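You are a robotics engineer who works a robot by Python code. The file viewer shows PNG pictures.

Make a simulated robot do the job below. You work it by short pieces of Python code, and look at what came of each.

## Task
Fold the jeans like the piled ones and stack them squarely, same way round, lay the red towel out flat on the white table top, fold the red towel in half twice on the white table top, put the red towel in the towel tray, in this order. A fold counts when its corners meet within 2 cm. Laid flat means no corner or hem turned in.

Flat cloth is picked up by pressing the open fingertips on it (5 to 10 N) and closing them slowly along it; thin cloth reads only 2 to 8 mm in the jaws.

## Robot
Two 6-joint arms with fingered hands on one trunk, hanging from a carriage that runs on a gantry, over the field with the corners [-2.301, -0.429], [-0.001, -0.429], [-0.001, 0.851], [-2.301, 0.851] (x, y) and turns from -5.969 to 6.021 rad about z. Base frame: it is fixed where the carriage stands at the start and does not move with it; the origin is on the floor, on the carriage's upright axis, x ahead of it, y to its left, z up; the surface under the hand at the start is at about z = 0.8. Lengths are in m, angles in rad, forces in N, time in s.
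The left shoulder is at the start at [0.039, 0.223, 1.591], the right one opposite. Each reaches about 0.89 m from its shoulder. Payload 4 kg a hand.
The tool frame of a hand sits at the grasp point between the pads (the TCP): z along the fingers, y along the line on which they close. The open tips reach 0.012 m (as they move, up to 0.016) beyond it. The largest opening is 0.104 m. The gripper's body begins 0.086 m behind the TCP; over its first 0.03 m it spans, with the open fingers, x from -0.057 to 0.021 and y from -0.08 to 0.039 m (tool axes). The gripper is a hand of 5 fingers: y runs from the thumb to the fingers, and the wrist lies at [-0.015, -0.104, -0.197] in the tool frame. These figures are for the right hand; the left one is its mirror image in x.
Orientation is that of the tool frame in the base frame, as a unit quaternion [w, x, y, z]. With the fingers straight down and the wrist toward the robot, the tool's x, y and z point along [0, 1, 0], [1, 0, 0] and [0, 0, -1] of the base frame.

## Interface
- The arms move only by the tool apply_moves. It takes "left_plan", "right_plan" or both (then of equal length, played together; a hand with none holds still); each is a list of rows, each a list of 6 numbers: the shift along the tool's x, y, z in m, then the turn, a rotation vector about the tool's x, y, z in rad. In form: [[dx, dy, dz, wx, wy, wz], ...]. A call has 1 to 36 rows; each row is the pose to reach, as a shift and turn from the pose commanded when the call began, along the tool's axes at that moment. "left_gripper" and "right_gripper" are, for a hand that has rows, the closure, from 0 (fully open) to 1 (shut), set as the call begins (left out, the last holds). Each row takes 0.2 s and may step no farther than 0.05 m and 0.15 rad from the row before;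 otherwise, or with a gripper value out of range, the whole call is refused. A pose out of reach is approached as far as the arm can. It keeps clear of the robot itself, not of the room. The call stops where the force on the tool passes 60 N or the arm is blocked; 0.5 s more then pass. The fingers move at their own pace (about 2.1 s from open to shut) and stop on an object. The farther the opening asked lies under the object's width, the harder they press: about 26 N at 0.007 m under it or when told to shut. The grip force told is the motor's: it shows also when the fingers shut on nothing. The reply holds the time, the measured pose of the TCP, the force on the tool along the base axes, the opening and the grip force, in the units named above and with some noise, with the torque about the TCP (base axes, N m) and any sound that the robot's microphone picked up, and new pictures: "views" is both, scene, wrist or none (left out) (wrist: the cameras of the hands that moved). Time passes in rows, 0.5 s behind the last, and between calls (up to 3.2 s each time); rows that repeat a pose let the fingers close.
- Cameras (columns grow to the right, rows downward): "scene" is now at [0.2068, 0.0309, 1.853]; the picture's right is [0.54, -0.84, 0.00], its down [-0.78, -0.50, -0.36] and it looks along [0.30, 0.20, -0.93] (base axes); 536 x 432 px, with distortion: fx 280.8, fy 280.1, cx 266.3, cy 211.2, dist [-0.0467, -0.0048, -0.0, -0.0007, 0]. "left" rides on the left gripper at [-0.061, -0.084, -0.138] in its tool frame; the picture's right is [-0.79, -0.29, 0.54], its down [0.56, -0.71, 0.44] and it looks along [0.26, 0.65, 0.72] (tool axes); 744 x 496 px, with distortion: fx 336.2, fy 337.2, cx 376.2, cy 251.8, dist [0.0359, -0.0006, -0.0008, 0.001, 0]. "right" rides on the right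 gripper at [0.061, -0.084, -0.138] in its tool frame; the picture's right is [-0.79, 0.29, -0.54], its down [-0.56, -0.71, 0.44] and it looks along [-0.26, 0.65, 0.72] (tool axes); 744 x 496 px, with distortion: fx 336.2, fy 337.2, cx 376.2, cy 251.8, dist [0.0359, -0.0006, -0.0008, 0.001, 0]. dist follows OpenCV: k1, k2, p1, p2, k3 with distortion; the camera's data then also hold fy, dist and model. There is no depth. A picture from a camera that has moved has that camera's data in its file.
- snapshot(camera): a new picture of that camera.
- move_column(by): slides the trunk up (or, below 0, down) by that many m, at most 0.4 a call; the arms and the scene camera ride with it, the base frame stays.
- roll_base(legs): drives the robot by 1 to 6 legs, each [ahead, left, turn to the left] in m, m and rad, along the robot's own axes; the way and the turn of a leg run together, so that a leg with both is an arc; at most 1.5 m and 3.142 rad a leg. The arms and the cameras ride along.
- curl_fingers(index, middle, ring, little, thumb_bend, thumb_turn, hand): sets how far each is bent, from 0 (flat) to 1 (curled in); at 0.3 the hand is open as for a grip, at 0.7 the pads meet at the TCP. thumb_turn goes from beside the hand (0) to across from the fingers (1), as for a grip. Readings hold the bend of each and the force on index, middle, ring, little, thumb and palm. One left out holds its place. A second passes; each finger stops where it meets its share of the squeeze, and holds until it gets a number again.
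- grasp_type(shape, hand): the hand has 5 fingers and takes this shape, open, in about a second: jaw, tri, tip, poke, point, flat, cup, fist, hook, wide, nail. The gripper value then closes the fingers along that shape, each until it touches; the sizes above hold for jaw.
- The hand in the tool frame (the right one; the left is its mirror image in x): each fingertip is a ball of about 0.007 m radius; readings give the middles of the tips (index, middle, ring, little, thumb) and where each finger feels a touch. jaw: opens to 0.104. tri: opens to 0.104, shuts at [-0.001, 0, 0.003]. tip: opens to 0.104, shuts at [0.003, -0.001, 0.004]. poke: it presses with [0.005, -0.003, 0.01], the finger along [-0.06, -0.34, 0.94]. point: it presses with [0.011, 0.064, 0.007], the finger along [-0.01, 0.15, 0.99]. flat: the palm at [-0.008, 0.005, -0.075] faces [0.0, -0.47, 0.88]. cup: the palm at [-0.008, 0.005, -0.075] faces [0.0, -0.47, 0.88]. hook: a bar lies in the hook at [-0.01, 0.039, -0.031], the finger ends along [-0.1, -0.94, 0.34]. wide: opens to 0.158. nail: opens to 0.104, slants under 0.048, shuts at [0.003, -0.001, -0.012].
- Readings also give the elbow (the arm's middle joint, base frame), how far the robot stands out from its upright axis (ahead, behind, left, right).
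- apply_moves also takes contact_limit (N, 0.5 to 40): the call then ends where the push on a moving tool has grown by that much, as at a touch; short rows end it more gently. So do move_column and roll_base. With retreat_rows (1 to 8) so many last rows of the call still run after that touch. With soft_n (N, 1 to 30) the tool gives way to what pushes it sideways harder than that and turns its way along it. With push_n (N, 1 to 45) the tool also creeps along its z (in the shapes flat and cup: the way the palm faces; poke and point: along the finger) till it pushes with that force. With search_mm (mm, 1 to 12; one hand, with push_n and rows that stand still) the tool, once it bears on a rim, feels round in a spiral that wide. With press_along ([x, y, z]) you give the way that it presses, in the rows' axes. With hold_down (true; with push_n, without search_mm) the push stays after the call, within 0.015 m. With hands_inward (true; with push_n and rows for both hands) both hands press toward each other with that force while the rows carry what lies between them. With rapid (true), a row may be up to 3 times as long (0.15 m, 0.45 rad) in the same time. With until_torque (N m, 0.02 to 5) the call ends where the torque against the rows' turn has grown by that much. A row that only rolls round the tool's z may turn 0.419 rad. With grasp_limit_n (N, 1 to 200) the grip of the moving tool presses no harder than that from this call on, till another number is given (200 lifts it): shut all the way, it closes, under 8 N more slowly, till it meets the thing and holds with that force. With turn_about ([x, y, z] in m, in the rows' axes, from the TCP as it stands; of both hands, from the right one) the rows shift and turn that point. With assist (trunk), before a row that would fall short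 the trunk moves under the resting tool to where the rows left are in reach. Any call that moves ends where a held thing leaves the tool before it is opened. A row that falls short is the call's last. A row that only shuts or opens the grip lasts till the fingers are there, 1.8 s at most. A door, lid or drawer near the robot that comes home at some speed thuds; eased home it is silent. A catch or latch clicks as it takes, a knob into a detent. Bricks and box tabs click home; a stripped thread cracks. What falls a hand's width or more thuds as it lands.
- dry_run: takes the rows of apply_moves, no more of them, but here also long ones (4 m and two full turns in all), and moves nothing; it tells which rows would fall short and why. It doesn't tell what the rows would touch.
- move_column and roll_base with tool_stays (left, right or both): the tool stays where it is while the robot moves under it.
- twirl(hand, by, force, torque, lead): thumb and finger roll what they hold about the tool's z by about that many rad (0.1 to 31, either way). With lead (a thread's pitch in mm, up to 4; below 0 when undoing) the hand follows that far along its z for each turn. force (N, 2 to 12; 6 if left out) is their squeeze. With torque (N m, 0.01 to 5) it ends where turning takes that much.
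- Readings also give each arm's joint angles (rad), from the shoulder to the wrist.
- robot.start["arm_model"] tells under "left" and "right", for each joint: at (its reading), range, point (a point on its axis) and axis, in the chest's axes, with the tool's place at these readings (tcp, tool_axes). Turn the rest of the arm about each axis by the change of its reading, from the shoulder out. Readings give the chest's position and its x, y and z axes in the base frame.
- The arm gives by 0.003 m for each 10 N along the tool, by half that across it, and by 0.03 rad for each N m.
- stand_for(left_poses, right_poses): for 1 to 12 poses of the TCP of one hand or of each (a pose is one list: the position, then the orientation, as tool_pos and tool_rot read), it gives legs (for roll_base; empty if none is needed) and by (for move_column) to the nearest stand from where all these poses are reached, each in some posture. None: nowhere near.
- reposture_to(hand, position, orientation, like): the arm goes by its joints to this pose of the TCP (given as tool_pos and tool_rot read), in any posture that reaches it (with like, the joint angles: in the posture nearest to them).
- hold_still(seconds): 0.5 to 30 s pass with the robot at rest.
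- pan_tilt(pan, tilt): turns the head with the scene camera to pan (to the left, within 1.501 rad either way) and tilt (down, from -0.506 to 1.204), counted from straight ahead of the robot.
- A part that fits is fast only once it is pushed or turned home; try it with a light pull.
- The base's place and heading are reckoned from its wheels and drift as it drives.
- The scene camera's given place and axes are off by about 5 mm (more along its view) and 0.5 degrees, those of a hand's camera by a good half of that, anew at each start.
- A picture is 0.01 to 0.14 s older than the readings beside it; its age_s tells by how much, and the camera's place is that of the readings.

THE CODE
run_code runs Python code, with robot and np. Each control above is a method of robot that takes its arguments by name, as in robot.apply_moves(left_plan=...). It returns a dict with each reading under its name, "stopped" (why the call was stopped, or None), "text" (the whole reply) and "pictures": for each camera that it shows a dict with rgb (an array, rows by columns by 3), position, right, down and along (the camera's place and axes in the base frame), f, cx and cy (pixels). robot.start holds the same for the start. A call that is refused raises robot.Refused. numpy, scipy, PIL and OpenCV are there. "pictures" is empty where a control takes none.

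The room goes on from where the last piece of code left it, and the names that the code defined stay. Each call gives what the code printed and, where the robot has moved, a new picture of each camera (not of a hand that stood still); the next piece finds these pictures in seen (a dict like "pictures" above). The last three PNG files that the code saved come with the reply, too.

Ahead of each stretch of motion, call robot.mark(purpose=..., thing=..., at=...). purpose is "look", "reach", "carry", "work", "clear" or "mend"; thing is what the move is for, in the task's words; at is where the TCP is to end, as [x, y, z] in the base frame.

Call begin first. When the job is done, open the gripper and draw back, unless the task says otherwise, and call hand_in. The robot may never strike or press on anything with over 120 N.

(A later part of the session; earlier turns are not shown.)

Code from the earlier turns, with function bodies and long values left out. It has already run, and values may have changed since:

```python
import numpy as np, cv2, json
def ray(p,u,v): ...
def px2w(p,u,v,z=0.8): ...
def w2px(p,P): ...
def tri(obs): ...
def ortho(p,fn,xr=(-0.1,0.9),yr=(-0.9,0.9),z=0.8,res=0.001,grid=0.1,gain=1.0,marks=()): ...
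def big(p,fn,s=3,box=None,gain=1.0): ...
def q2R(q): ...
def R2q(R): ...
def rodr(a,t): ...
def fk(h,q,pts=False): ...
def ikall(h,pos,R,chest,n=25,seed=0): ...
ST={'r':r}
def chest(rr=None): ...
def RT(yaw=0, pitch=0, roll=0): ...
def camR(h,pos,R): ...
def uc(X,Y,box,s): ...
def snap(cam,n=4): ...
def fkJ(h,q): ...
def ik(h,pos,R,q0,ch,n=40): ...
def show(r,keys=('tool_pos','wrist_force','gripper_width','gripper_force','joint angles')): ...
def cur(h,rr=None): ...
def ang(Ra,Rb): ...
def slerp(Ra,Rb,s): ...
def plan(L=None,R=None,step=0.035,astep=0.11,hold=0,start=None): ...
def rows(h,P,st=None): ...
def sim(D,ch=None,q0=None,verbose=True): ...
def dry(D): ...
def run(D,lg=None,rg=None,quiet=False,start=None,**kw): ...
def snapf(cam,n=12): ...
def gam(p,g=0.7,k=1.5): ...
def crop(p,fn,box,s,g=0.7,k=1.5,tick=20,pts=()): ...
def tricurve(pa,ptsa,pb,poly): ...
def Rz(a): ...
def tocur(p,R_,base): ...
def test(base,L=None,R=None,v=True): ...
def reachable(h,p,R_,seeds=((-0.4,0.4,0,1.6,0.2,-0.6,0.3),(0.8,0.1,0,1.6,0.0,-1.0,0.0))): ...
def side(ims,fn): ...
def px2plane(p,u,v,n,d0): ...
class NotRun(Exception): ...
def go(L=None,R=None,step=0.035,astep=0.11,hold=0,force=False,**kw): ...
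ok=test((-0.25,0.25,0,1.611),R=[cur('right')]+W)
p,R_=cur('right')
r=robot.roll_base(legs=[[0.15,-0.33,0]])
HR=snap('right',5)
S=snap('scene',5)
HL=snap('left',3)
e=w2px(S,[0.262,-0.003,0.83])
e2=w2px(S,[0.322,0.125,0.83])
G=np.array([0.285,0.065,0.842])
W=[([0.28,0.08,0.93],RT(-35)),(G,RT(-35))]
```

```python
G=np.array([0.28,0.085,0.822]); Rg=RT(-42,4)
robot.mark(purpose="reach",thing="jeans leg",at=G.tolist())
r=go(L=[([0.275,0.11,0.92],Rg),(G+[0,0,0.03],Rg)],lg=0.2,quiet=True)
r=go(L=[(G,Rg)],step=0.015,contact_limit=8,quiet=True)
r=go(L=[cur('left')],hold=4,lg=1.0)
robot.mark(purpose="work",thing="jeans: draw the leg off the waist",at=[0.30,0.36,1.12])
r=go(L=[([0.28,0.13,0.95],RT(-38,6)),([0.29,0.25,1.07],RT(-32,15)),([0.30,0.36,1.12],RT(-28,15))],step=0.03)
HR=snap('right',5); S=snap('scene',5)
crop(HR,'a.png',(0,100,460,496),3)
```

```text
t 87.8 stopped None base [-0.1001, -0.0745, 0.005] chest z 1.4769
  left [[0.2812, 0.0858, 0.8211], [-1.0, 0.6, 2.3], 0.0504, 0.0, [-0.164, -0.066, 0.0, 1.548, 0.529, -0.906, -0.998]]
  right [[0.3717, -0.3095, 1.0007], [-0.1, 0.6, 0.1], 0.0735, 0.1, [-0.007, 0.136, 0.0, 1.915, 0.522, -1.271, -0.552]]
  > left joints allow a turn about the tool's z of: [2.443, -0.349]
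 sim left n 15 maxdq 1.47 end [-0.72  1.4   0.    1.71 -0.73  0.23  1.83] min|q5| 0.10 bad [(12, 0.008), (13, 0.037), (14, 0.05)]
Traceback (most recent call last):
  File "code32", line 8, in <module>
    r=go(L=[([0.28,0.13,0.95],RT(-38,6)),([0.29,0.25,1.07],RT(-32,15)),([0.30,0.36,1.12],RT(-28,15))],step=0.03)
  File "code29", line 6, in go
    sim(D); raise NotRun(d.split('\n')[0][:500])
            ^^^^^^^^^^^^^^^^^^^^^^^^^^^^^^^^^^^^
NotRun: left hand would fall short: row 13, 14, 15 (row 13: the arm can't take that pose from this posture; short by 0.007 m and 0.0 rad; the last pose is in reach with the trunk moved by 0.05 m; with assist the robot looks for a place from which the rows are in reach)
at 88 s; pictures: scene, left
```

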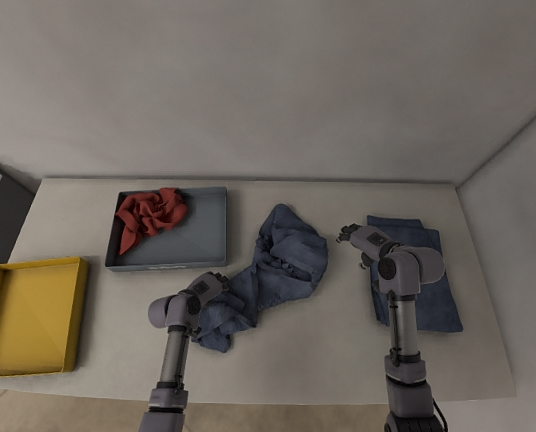

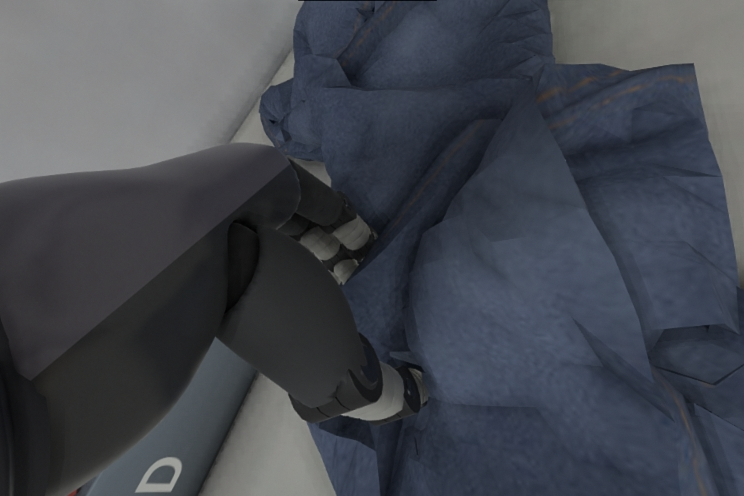

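```python
r=robot.hold_still(seconds=0.8); show(r); print(r['left_finger forces'])
r=go(L=[([0.28,0.13,0.93],RT(-38,4)),([0.30,0.25,1.02],RT(-32,4)),([0.31,0.38,1.06],RT(-30,0))],step=0.03)
HR=snap('right',5); S=snap('scene',5)
crop(HR,'a.png',(0,100,460,496),3)
```

```text
t 91.2 stopped None base [-0.1001, -0.0745, 0.005] chest z 1.4769
  left [[0.281, 0.0856, 0.8233], [-0.9, -0.1, 4.8], 0.0, 26.1, [-0.164, -0.068, 0.0, 1.553, 0.527, -0.909, -0.997]]
  right [[0.3718, -0.3095, 1.0007], [0.4, -0.3, -0.1], 0.0735, 0.1, [-0.007, 0.136, 0.0, 1.915, 0.522, -1.271, -0.553]]
[0.1, 0.0, 0.0, 0.0, 0.0, 0.0]
t 95.1 stopped None base [-0.1001, -0.0745, 0.005] chest z 1.4771
  left [[0.3089, 0.3789, 1.0577], [0.4, -0.9, -3.5], 0.0, 25.8, [-0.38, 1.18, 0.0, 1.958, 1.218, -0.724, -0.236]]
  right [[0.3715, -0.3095, 0.9998], [0.0, 0.2, -0.3], 0.0735, 0.1, [-0.007, 0.136, 0.0, 1.915, 0.522, -1.271, -0.552]]
  > left joints allow a turn about the tool's z of: [1.396, -2.269]
at 95 s; pictures: scene, left, a.png
```

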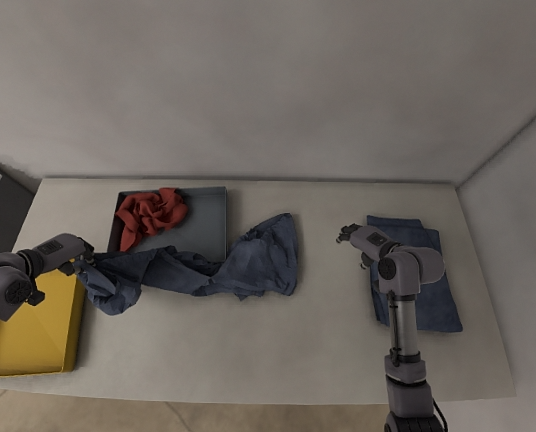

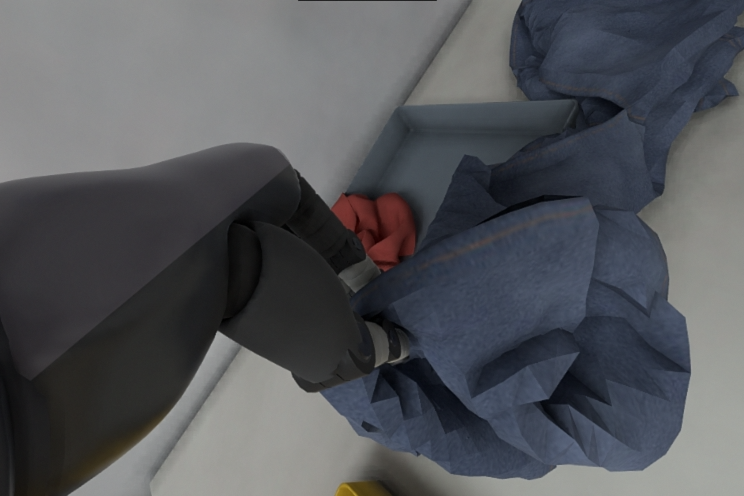

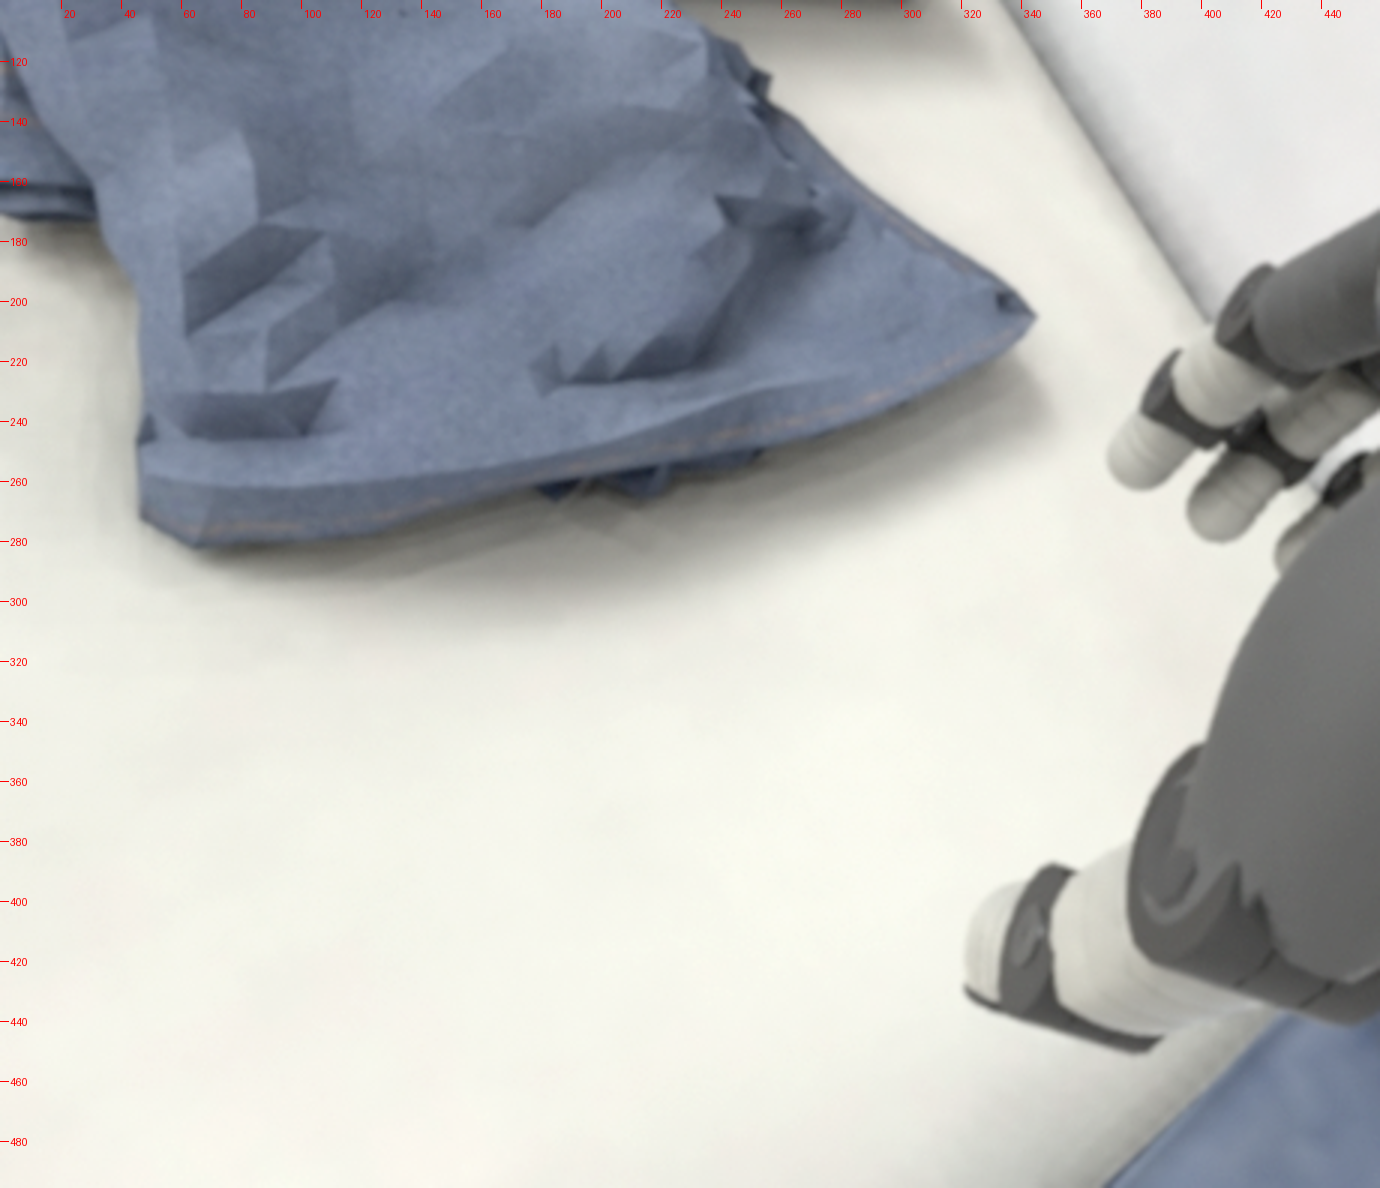

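```python
S=snap('scene',10); HL=snap('left',6); HR=snap('right',6)
crop(S,'a.png',(70,195,310,325),6.5,k=1.9)
crop(HL,'b.png',(420,0,744,260),4.5,k=1.7)
crop(HR,'c.png',(0,0,360,300),4,k=1.7)
```

```text
at 99 s; pictures: a.png, b.png, c.png
```

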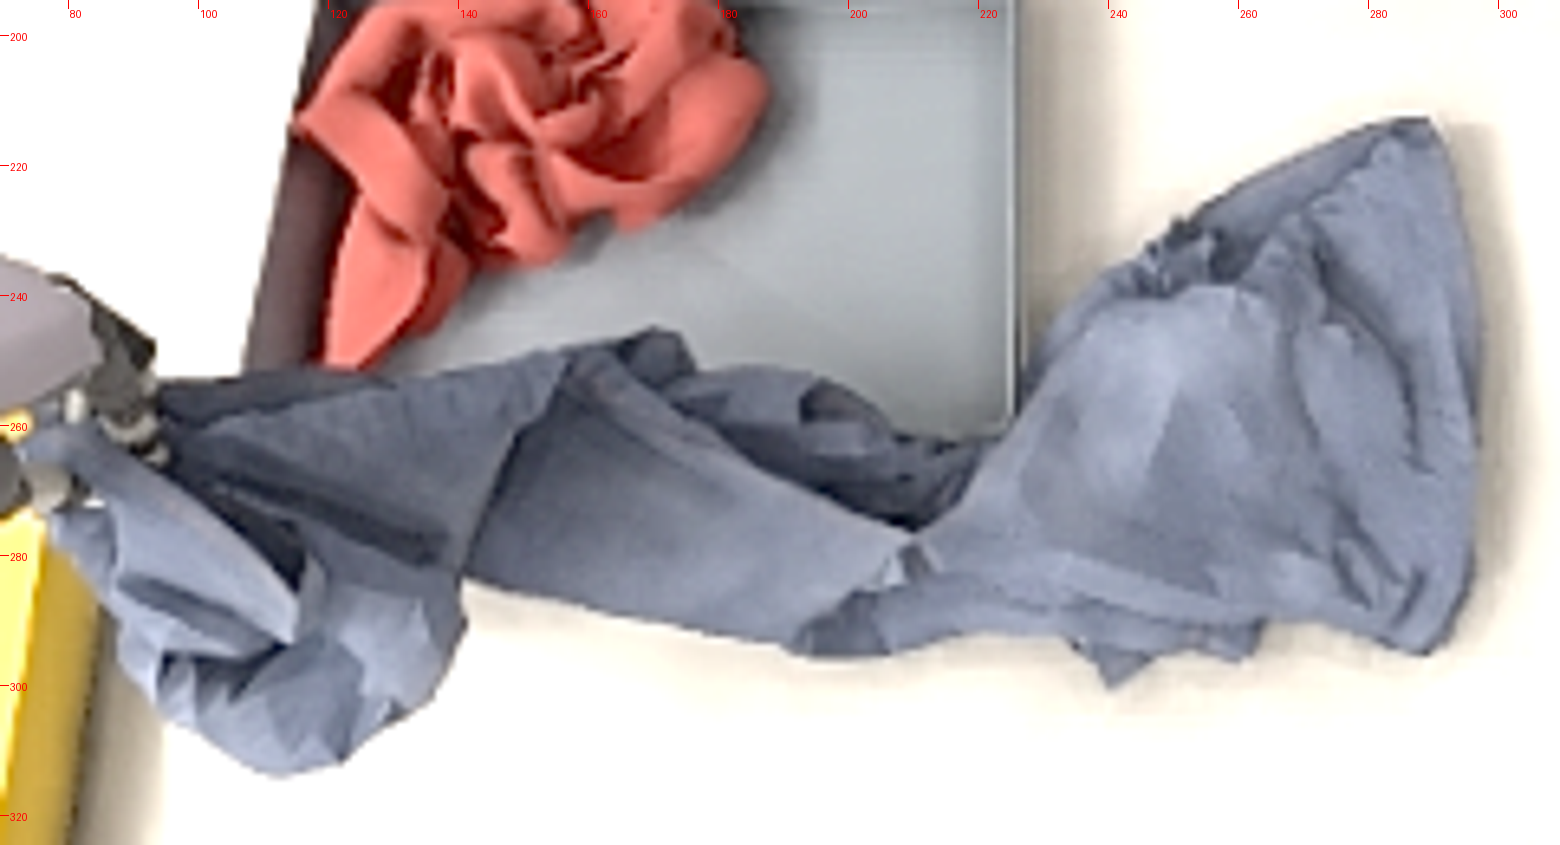

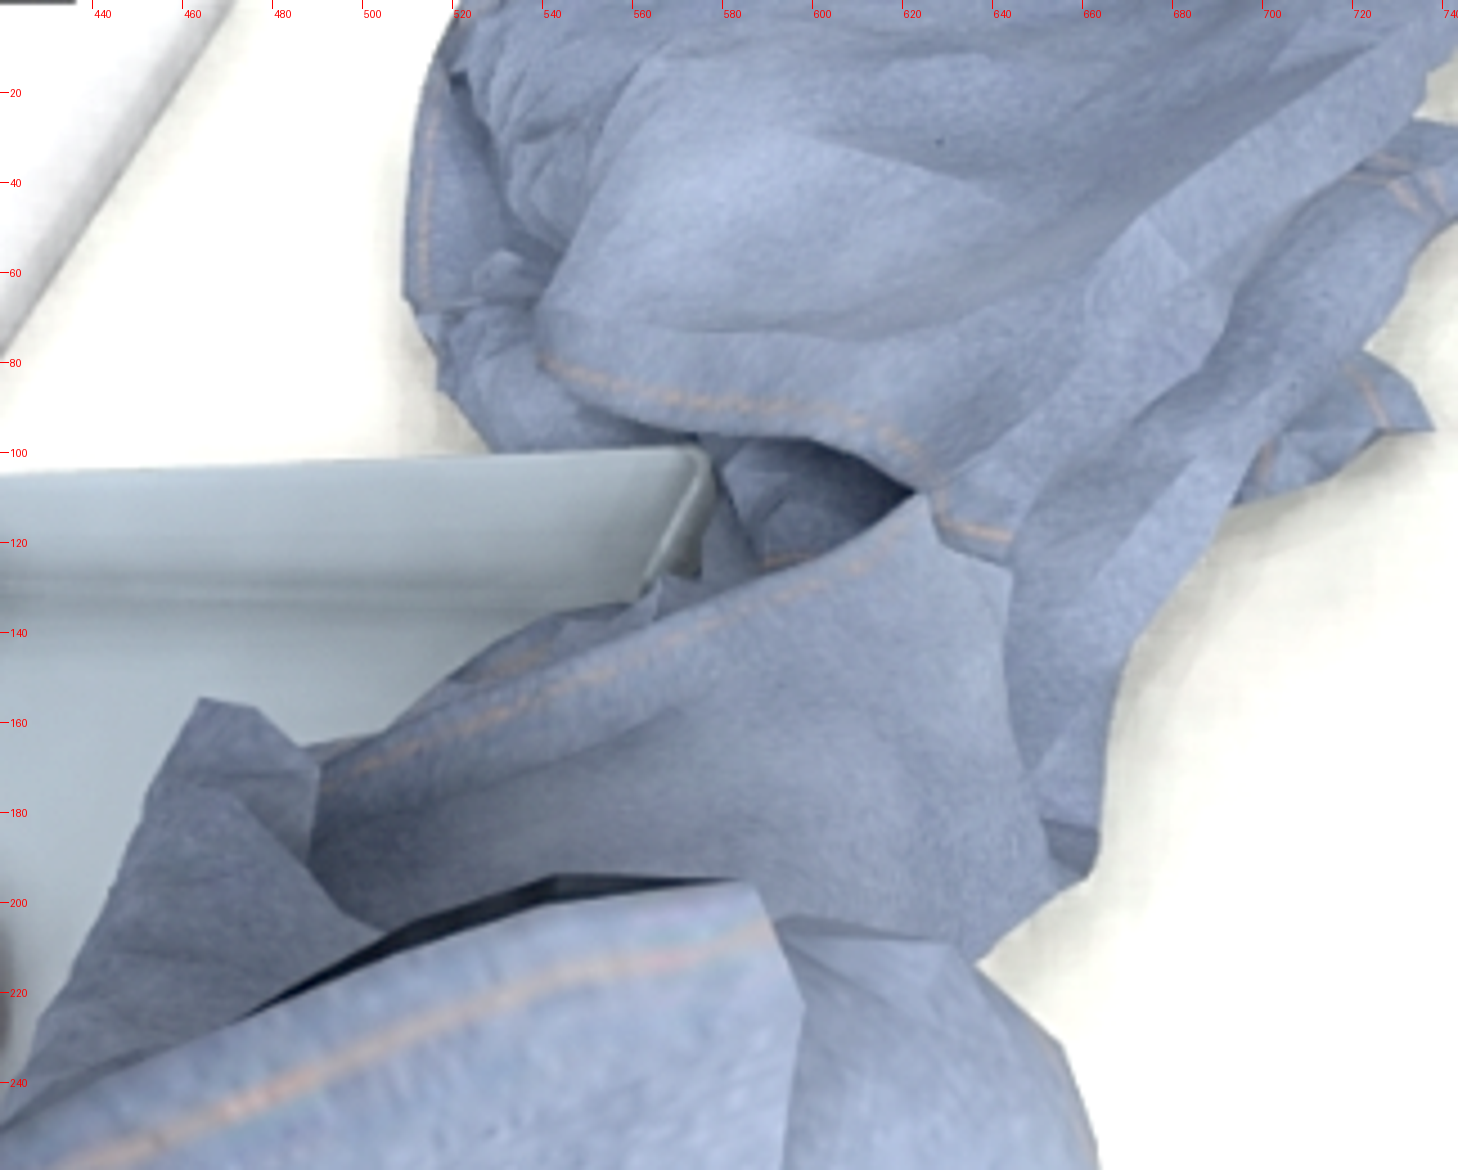

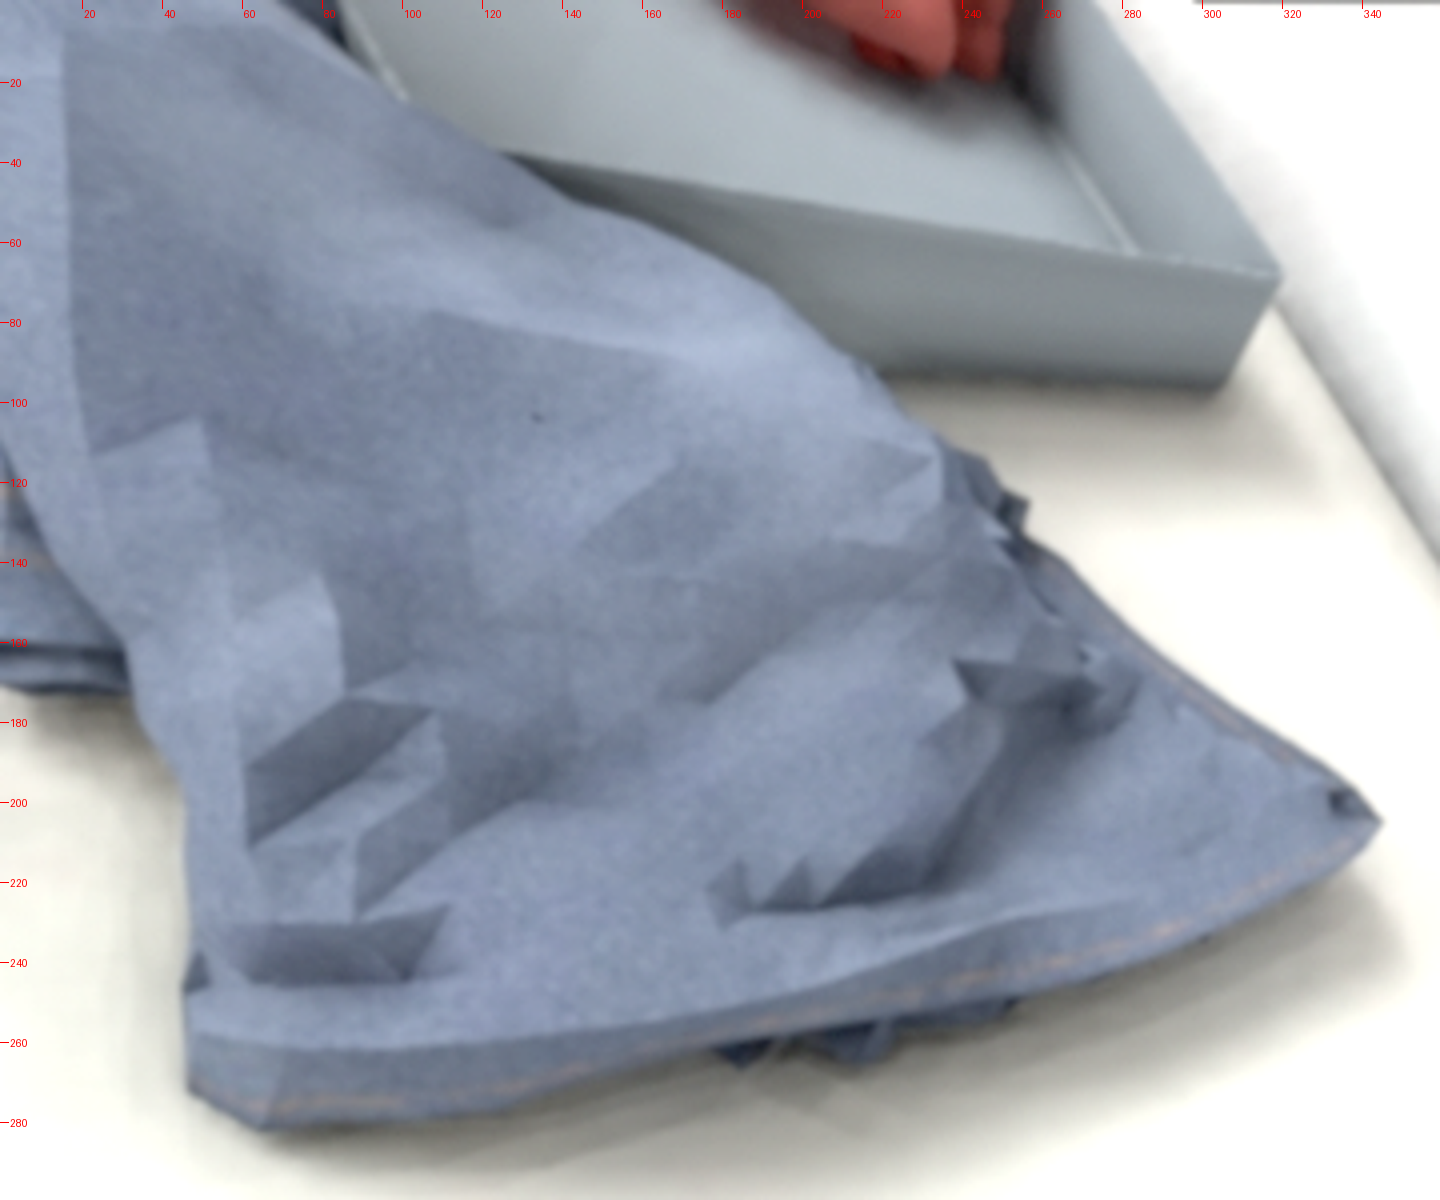

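```python
tg=[px2w(S,260,295,0.81),px2w(S,241,299,0.81)]; print(tg, tri([(S,240.5,299.5),(HL,738,95)]))
pos=[0.19,-0.15,0.9]; Rr=RT(18,10)
print(w2px(camR('right',pos,Rr),tg).round())
ok=test((-0.15,0.08,0.005,1.477),R=[(pos,Rr)],L=[cur('left')])
if ok:
    robot.mark(purpose="reach",thing="waistband of the jeans",at=pos)
    r=robot.roll_base(legs=[[-0.05,0.155,0]],tool_stays='left'); ST['r']=r
    r=go(R=[([0.24,-0.15,0.98],RT(26,8)),(pos,Rr)])
    HR=snap('right',6); crop(HR,'a.png',(60,120,460,420),3.6,k=1.7)
```

```text
[array([ 0.292, -0.053,  0.81 ]), array([0.279, 0.008, 0.81 ])] (array([0.271, 0.009, 0.818]), [0.0049924710611369055, 0.004992471061136754])
[[290. 221.]
 [231. 174.]]
 sim left n 4 maxdq 0.22 end [ 0.01  0.36  0.    2.05  0.62 -1.41 -0.31] min|q5| 0.94 bad []
 sim right n 4 maxdq 0.16 end [-0.47  0.02  0.    1.95  0.36 -0.71 -0.47] min|q5| 0.71 bad []
   every row is in reach
t 106.4 stopped None base [-0.1491, 0.0818, 0.005] chest z 1.4764
  left [[0.3084, 0.3796, 1.0575], [0.7, -1.0, -1.1], 0.0, 26.1, [0.016, 0.354, 0.0, 2.049, 0.602, -1.419, -0.312]]
  right [[0.19, -0.1505, 0.9009], [-0.3, -0.6, 0.4], 0.0735, 0.1, [-0.473, 0.024, 0.0, 1.951, 0.361, -0.71, -0.466]]
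  > right joints allow a turn about the tool's z of: [0.524, -2.094]
at 107 s; pictures: scene, right, a.png
```

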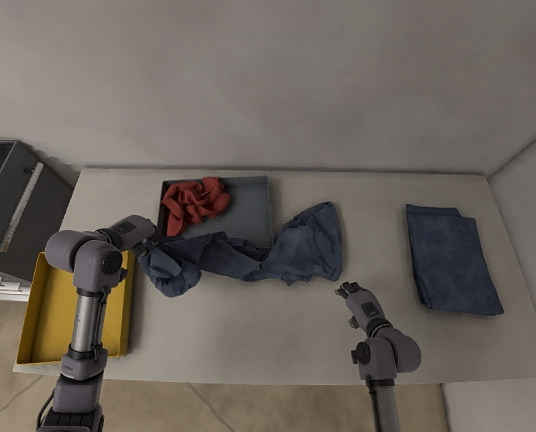

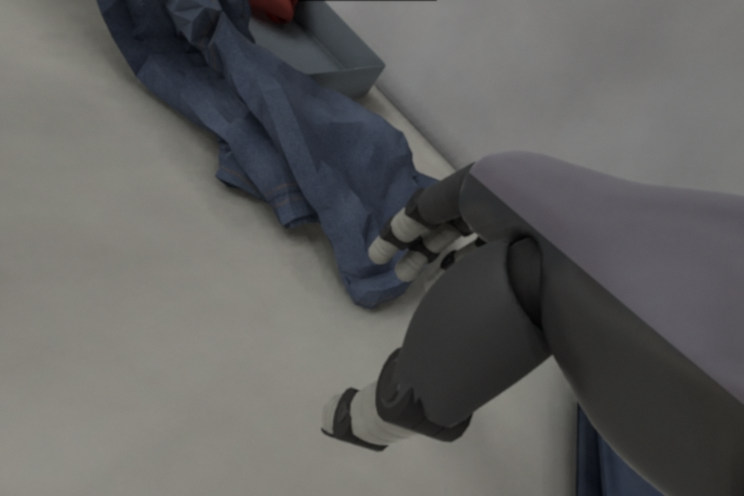

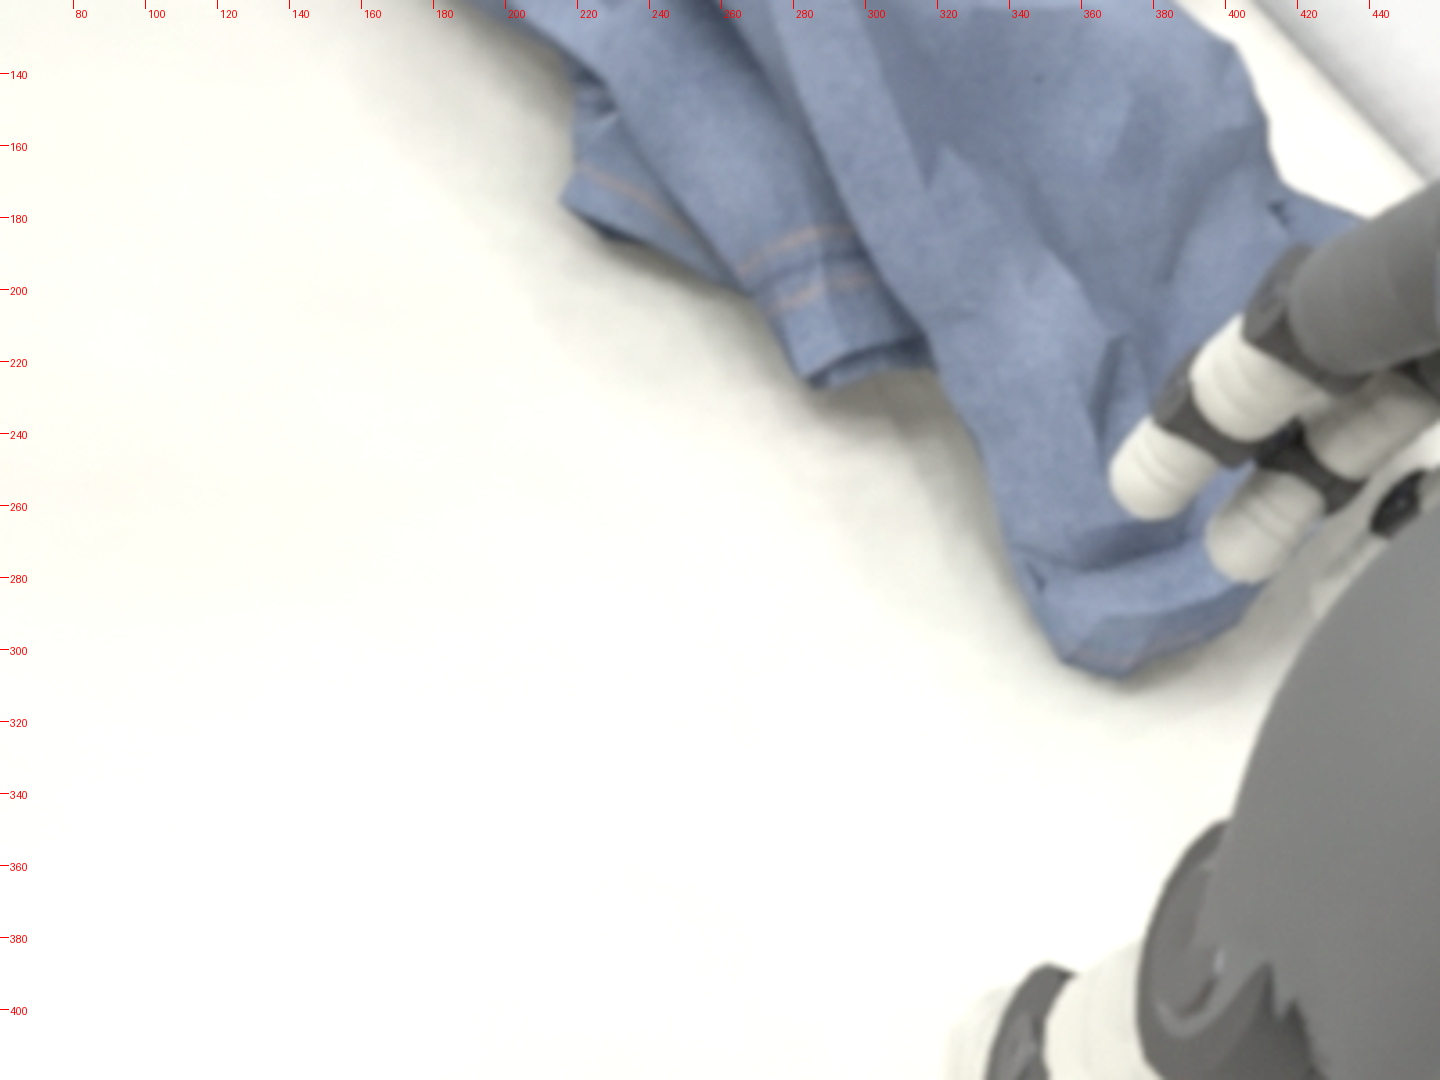

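```python
S=snap('scene',8)
pts=[]
for uv in ((284,225),(316,213),(265,197),(297,183),(215,176),(372,308)):
    pts.append([px2w(HR,*uv,z) for z in (0.81,0.83,0.85)]); print(uv,np.array(pts[-1]).round(3).tolist())
crop(S,'a.png',(270,255,350,300),16,k=1.9,tick=5,pts=[p for q in pts for p in q])
```

```text
(284, 225) [[0.285, -0.055, 0.81], [0.265, -0.061, 0.83], [0.244, -0.068, 0.85]]
(316, 213) [[0.328, -0.06, 0.81], [0.304, -0.066, 0.83], [0.28, -0.072, 0.85]]
(265, 197) [[0.292, -0.024, 0.81], [0.271, -0.033, 0.83], [0.25, -0.043, 0.85]]
(297, 183) [[0.34, -0.023, 0.81], [0.314, -0.033, 0.83], [0.289, -0.042, 0.85]]
(215, 176) [[0.267, 0.011, 0.81], [0.248, -0.002, 0.83], [0.23, -0.015, 0.85]]
(372, 308) [[0.292, -0.163, 0.81], [0.271, -0.159, 0.83], [0.25, -0.156, 0.85]]
at 109 s; pictures: a.png
```

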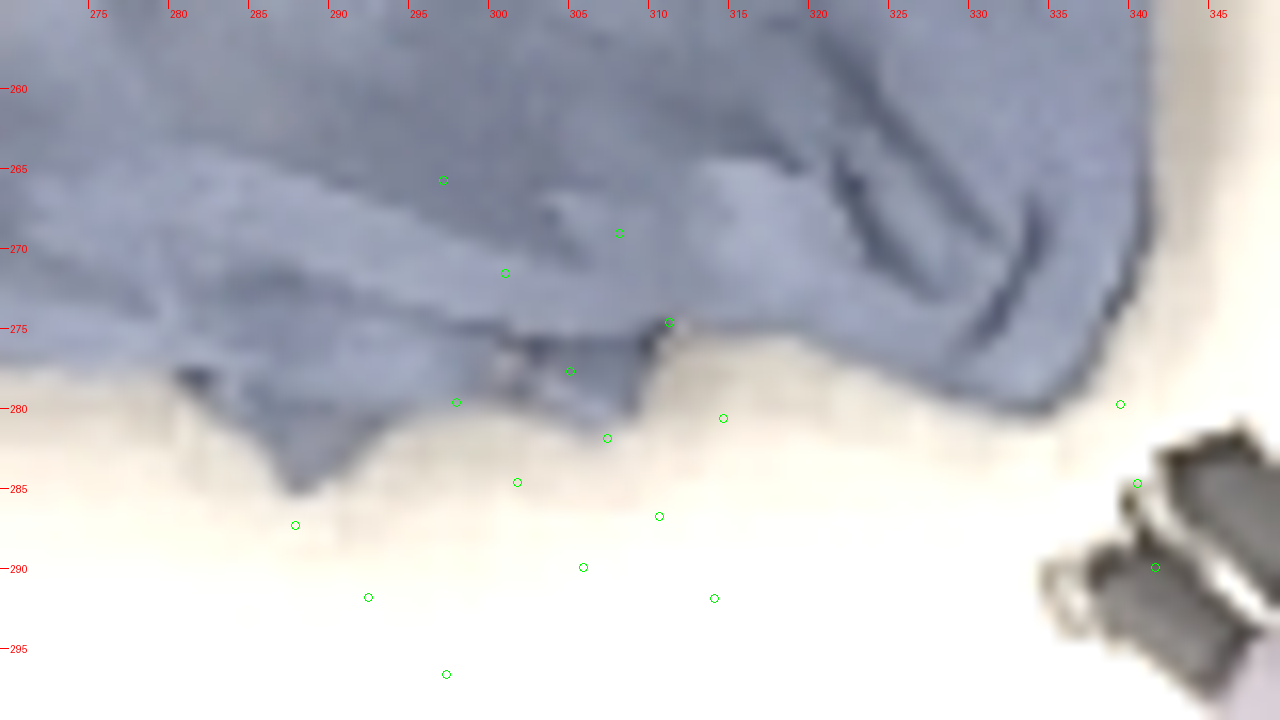

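```python
def shut(hands,g=1.0,push=None):
    a={}
    for h in hands: a[h+'_plan']=[[0.]*6]; a[h+'_gripper']=g
    if push: a['push_n']=push
    r=robot.apply_moves(**a); ST['r']=r
    return r
G=np.array([0.291,-0.045,0.812]); Rg=RT(15,10)
robot.mark(purpose="reach",thing="waistband of the jeans",at=G.tolist())
r=go(R=[([0.275,-0.055,0.87],Rg),(G+[-0.002,0,0.03],Rg)],rg=0.76,step=0.025)
HR=snap('right',3); crop(HR,'a.png',(160,170,520,470),3,k=1.7,pts=[G,[0.287,-0.056,0.81]])
```

```text
sim right n 7 maxdq 0.12 end [-0.14 -0.26  0.    1.46  0.06 -0.53 -0.44] min|q5| 0.53 bad []
Traceback (most recent call last):
  File "code37", line 10, in <module>
    r=go(R=[([0.275,-0.055,0.87],Rg),(G+[-0.002,0,0.03],Rg)],rg=0.76,step=0.025)
  File "code29", line 6, in go
    sim(D); raise NotRun(d.split('\n')[0][:500])
            ^^^^^^^^^^^^^^^^^^^^^^^^^^^^^^^^^^^^
NotRun: right hand would fall short: row 4, 5, 6, 7 (row 4: the arm would meet the robot's body; short by 0.006 m and 0.0 rad; another posture of the arm reaches the last pose; with assist the robot looks for a place from which the rows are in reach)
at 109 s; pictures: scene
```

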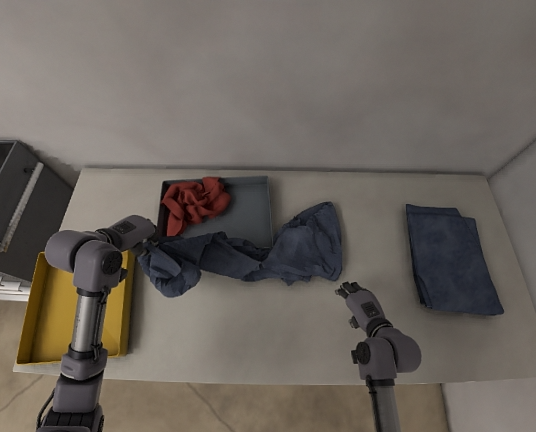

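```python
r=robot.roll_base(legs=[[0,0.08,0]],tool_stays='left'); ST['r']=r
r=go(R=[([0.275,-0.05,0.87],Rg),(G+[-0.002,0,0.03],Rg)],rg=0.76,step=0.02)
HR=snap('right',3); crop(HR,'a.png',(160,170,520,470),3,k=1.7,pts=[G,[0.287,-0.056,0.81]])
```

```text
t 112.7 stopped None base [-0.1501, 0.1627, 0.004] chest z 1.4772
  left [[0.3082, 0.3788, 1.0588], [0.0, -1.3, -2.8], 0.0, 25.8, [0.056, -0.007, 0.0, 2.068, 0.297, -1.55, -0.445]]
  right [[0.2908, -0.0462, 0.8426], [-0.6, -0.3, 0.8], 0.0229, 0.0, [-0.145, -0.059, 0.0, 1.508, 0.291, -0.585, -0.469]]
  > right joints allow a turn about the tool's z of: [0.349, -2.793]
at 113 s; pictures: scene, right, a.png
```

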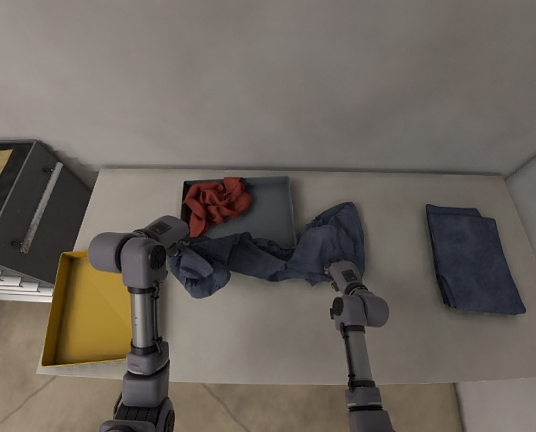

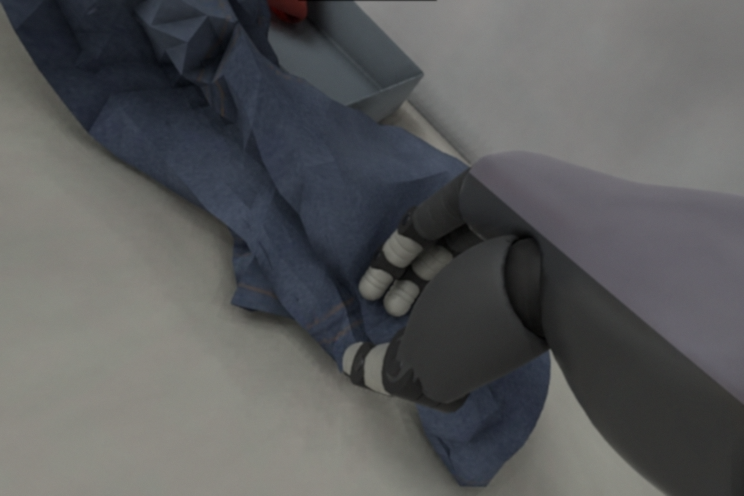

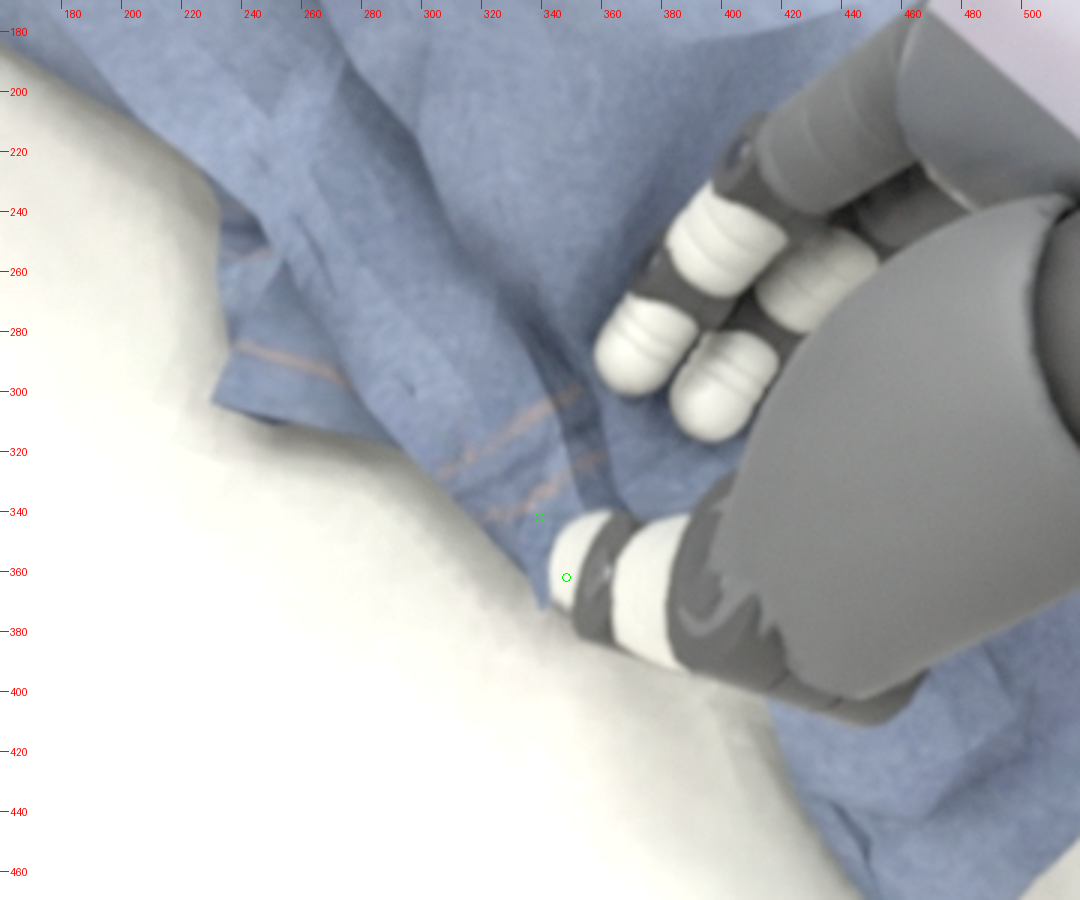

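```python
r=go(R=[([0.287,-0.044,0.800],Rg)],step=0.01,contact_limit=5)
r=shut(['right']); show(r)
r=go(R=[([0.275,-0.06,0.87],RT(18,12)),([0.26,-0.09,0.95],RT(22,15))],step=0.025)
```

```text
t 115.0 stopped stopped in row 4 (right hand): the force on the tool changed by as much as was asked; the commanded pose now lies on the row's line, as far along as the tool got base [-0.1501, 0.1627, 0.004] chest z 1.4771
  left [[0.3084, 0.3786, 1.0588], [0.6, -0.9, -2.9], 0.0, 25.9, [0.056, -0.007, 0.0, 2.068, 0.297, -1.55, -0.445]]
  right [[0.2893, -0.0447, 0.8233], [-0.9, 0.0, 3.5], 0.0232, 0.1, [-0.129, -0.058, 0.0, 1.431, 0.325, -0.522, -0.506]]
  > right joints allow a turn about the tool's z of: [0.175, -2.793]
  > stopped in row 4 (right hand): the force on the tool changed by as much as was asked; the commanded pose now lies on the row's line, as far along as the tool got
t 116.4 stopped None base [-0.1501, 0.1627, 0.004] chest z 1.4772
  left [[0.3083, 0.3787, 1.0588], [0.0, -1.1, -3.6], 0.0, 25.8, [0.058, -0.007, 0.0, 2.068, 0.297, -1.55, -0.445]]
  right [[0.2892, -0.0446, 0.8228], [0.3, -0.7, 1.6], 0.0001, 12.6, [-0.127, -0.058, 0.0, 1.428, 0.321, -0.522, -0.504]]
  > right joints allow a turn about the tool's z of: [0.175, -2.793]
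t 118.1 stopped None base [-0.1501, 0.1627, 0.004] chest z 1.4772
  left [[0.3083, 0.3792, 1.0589], [0.8, -1.6, -2.4], 0.0, 26.1, [0.058, -0.007, 0.0, 2.068, 0.297, -1.55, -0.445]]
  right [[0.2604, -0.0887, 0.9509], [-0.1, -0.9, -0.6], 0.0001, 25.7, [-0.319, 0.157, 0.0, 1.965, 0.499, -0.799, -0.45]]
  > right joints allow a turn about the tool's z of: [0.873, -1.92]
at 118 s; pictures: scene, right
```

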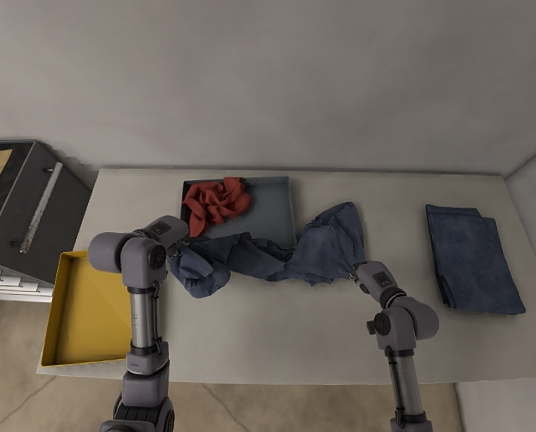

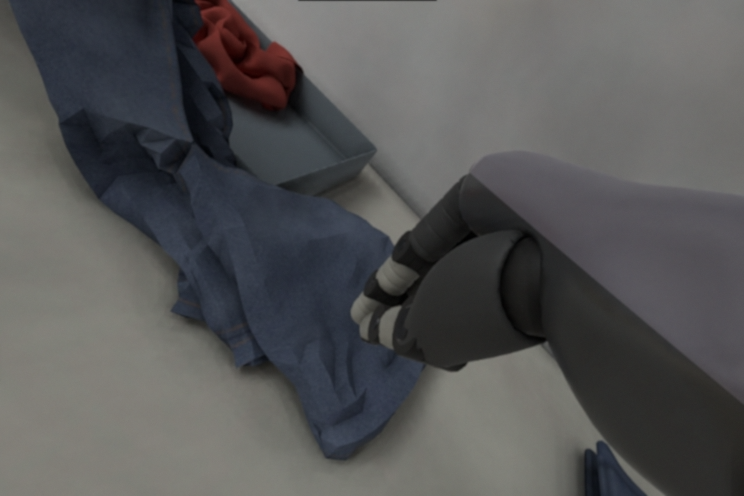

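```python
HR2=snap('right',5)
print(tri([(HR,230,303),(HR2,171,311)]))
crop(HR2,'a.png',(150,250,330,420),6,k=1.7,tick=10,pts=[[0.289,-0.0447,0.811]])
print(ST['r']['right_fingertips'])
```

```text
(array([0.259, 0.008, 0.819]), [0.0003213350381210261, 0.0003213350381210992])
[[0.006, 0.0038, 0.0039], [-0.0096, 0.0029, 0.0042], [-0.0262, 0.0031, -0.0001], [-0.0444, 0.0051, -0.0124], [-0.0021, -0.0022, 0.0016]]
at 120 s; pictures: a.png
```

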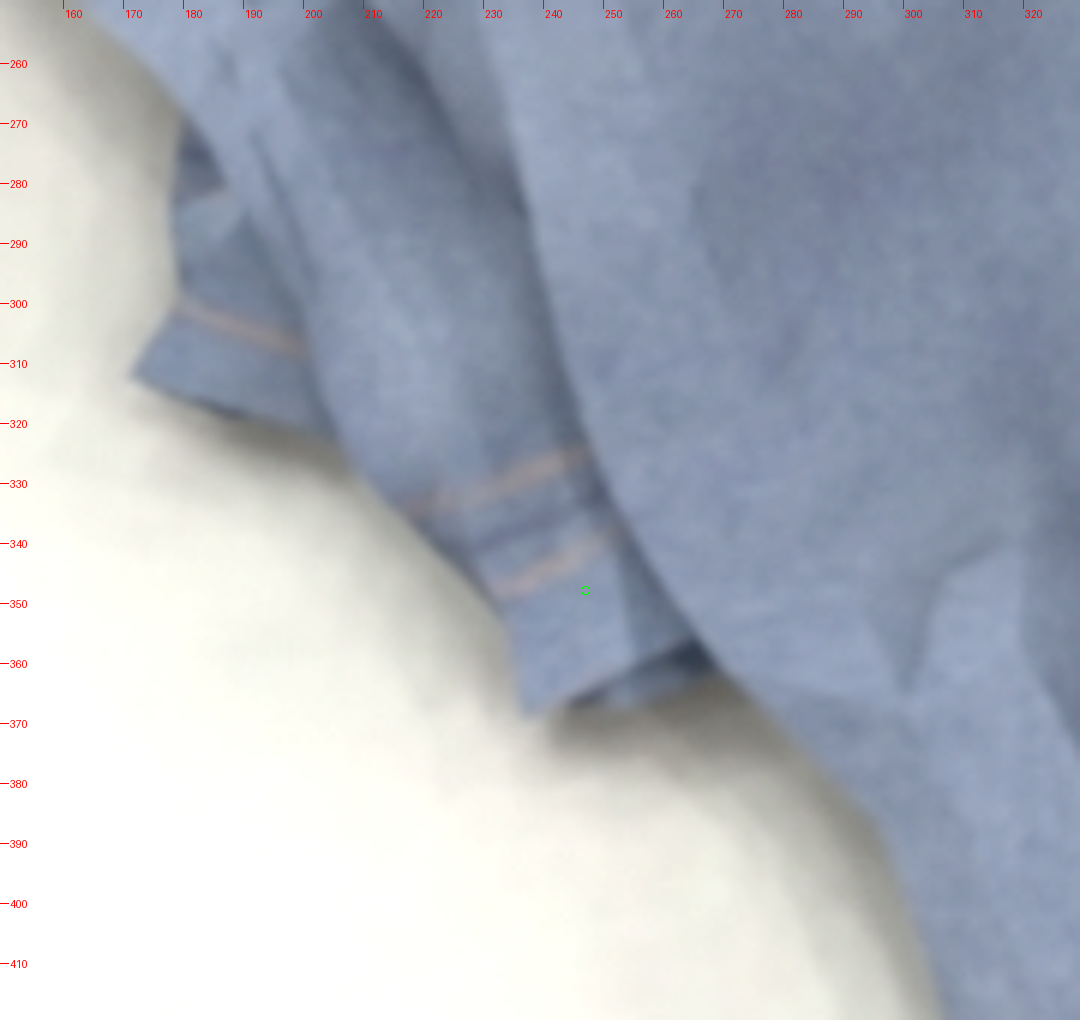

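```python
print(tri([(HR,340,372),(HR2,237,369)]),tri([(HR,305,329),(HR2,217,335)]),tri([(HR,352,300),(HR2,247,325)]),tri([(HR,360,321),(HR2,252,338)]),tri([(HR,275,298),(HR2,201,308)]))
```

```text
(array([ 0.269, -0.053,  0.82 ]), [0.0020910876026140417, 0.0020910876026139437]) (array([ 0.27 , -0.025,  0.827]), [0.0010834470631452349, 0.0010834470631452635]) (array([ 0.281, -0.033,  0.848]), [0.003960853647888466, 0.0039608536478885]) (array([ 0.28 , -0.043,  0.842]), [0.0034144698226424163, 0.0034144698226424345]) (array([ 0.269, -0.004,  0.832]), [0.0007841318218873487, 0.0007841318218873689])
at 120 s; pictures: none, as the robot has not moved
```

```python
TZ=0.81
G=np.array([0.272,-0.041,0.822]); Rg=RT(15,4)
robot.mark(purpose="mend",thing="waistband of the jeans",at=G.tolist())
r=go(R=[(G+[-0.004,-0.005,0.06],Rg),(G+[0,0,0.02],Rg)],rg=0.68,step=0.02,quiet=True)
r=go(R=[(G-[0,0,0.012],Rg)],step=0.01,contact_limit=5)
r=shut(['right'],push=6); show(r)
r=go(R=[([0.262,-0.055,0.87],RT(18,10)),([0.25,-0.09,0.95],RT(22,15))],step=0.025)
```

```text
t 124.2 stopped stopped in row 4 (right hand): the force on the tool changed by as much as was asked; the commanded pose now lies on the row's line, as far along as the tool got base [-0.1501, 0.1627, 0.004] chest z 1.4771
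  left [[0.3084, 0.3787, 1.0588], [-0.1, -1.4, -3.1], 0.0, 25.8, [0.056, -0.007, 0.0, 2.068, 0.297, -1.55, -0.445]]
  right [[0.2712, -0.0415, 0.8193], [-0.6, 0.1, 3.9], 0.0324, 0.1, [-0.136, -0.084, 0.0, 1.45, 0.19, -0.627, -0.415]]
  > right joints allow a turn about the tool's z of: [0.524, -2.793]
  > stopped in row 4 (right hand): the force on the tool changed by as much as was asked; the commanded pose now lies on the row's line, as far along as the tool got
t 126.0 stopped None base [-0.1501, 0.1627, 0.004] chest z 1.4772
  left [[0.3083, 0.3789, 1.059], [0.2, -1.1, -1.8], 0.0, 26.2, [0.058, -0.007, 0.0, 2.068, 0.297, -1.55, -0.445]]
  right [[0.2716, -0.0421, 0.8168], [-0.3, 0.4, 1.2], 0.0, 19.9, [-0.133, -0.084, 0.0, 1.438, 0.19, -0.623, -0.414]]
  > right joints allow a turn about the tool's z of: [0.524, -2.793]
t 127.7 stopped None base [-0.1501, 0.1627, 0.004] chest z 1.4772
  left [[0.3082, 0.379, 1.0589], [0.0, -1.0, -2.9], 0.0, 25.3, [0.058, -0.007, 0.0, 2.068, 0.297, -1.55, -0.445]]
  right [[0.2495, -0.0883, 0.9505], [-0.3, 0.9, -0.4], 0.0, 26.4, [-0.358, 0.154, 0.0, 1.993, 0.492, -0.784, -0.456]]
  > right joints allow a turn about the tool's z of: [0.873, -1.92]
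at 128 s; pictures: scene, right
```

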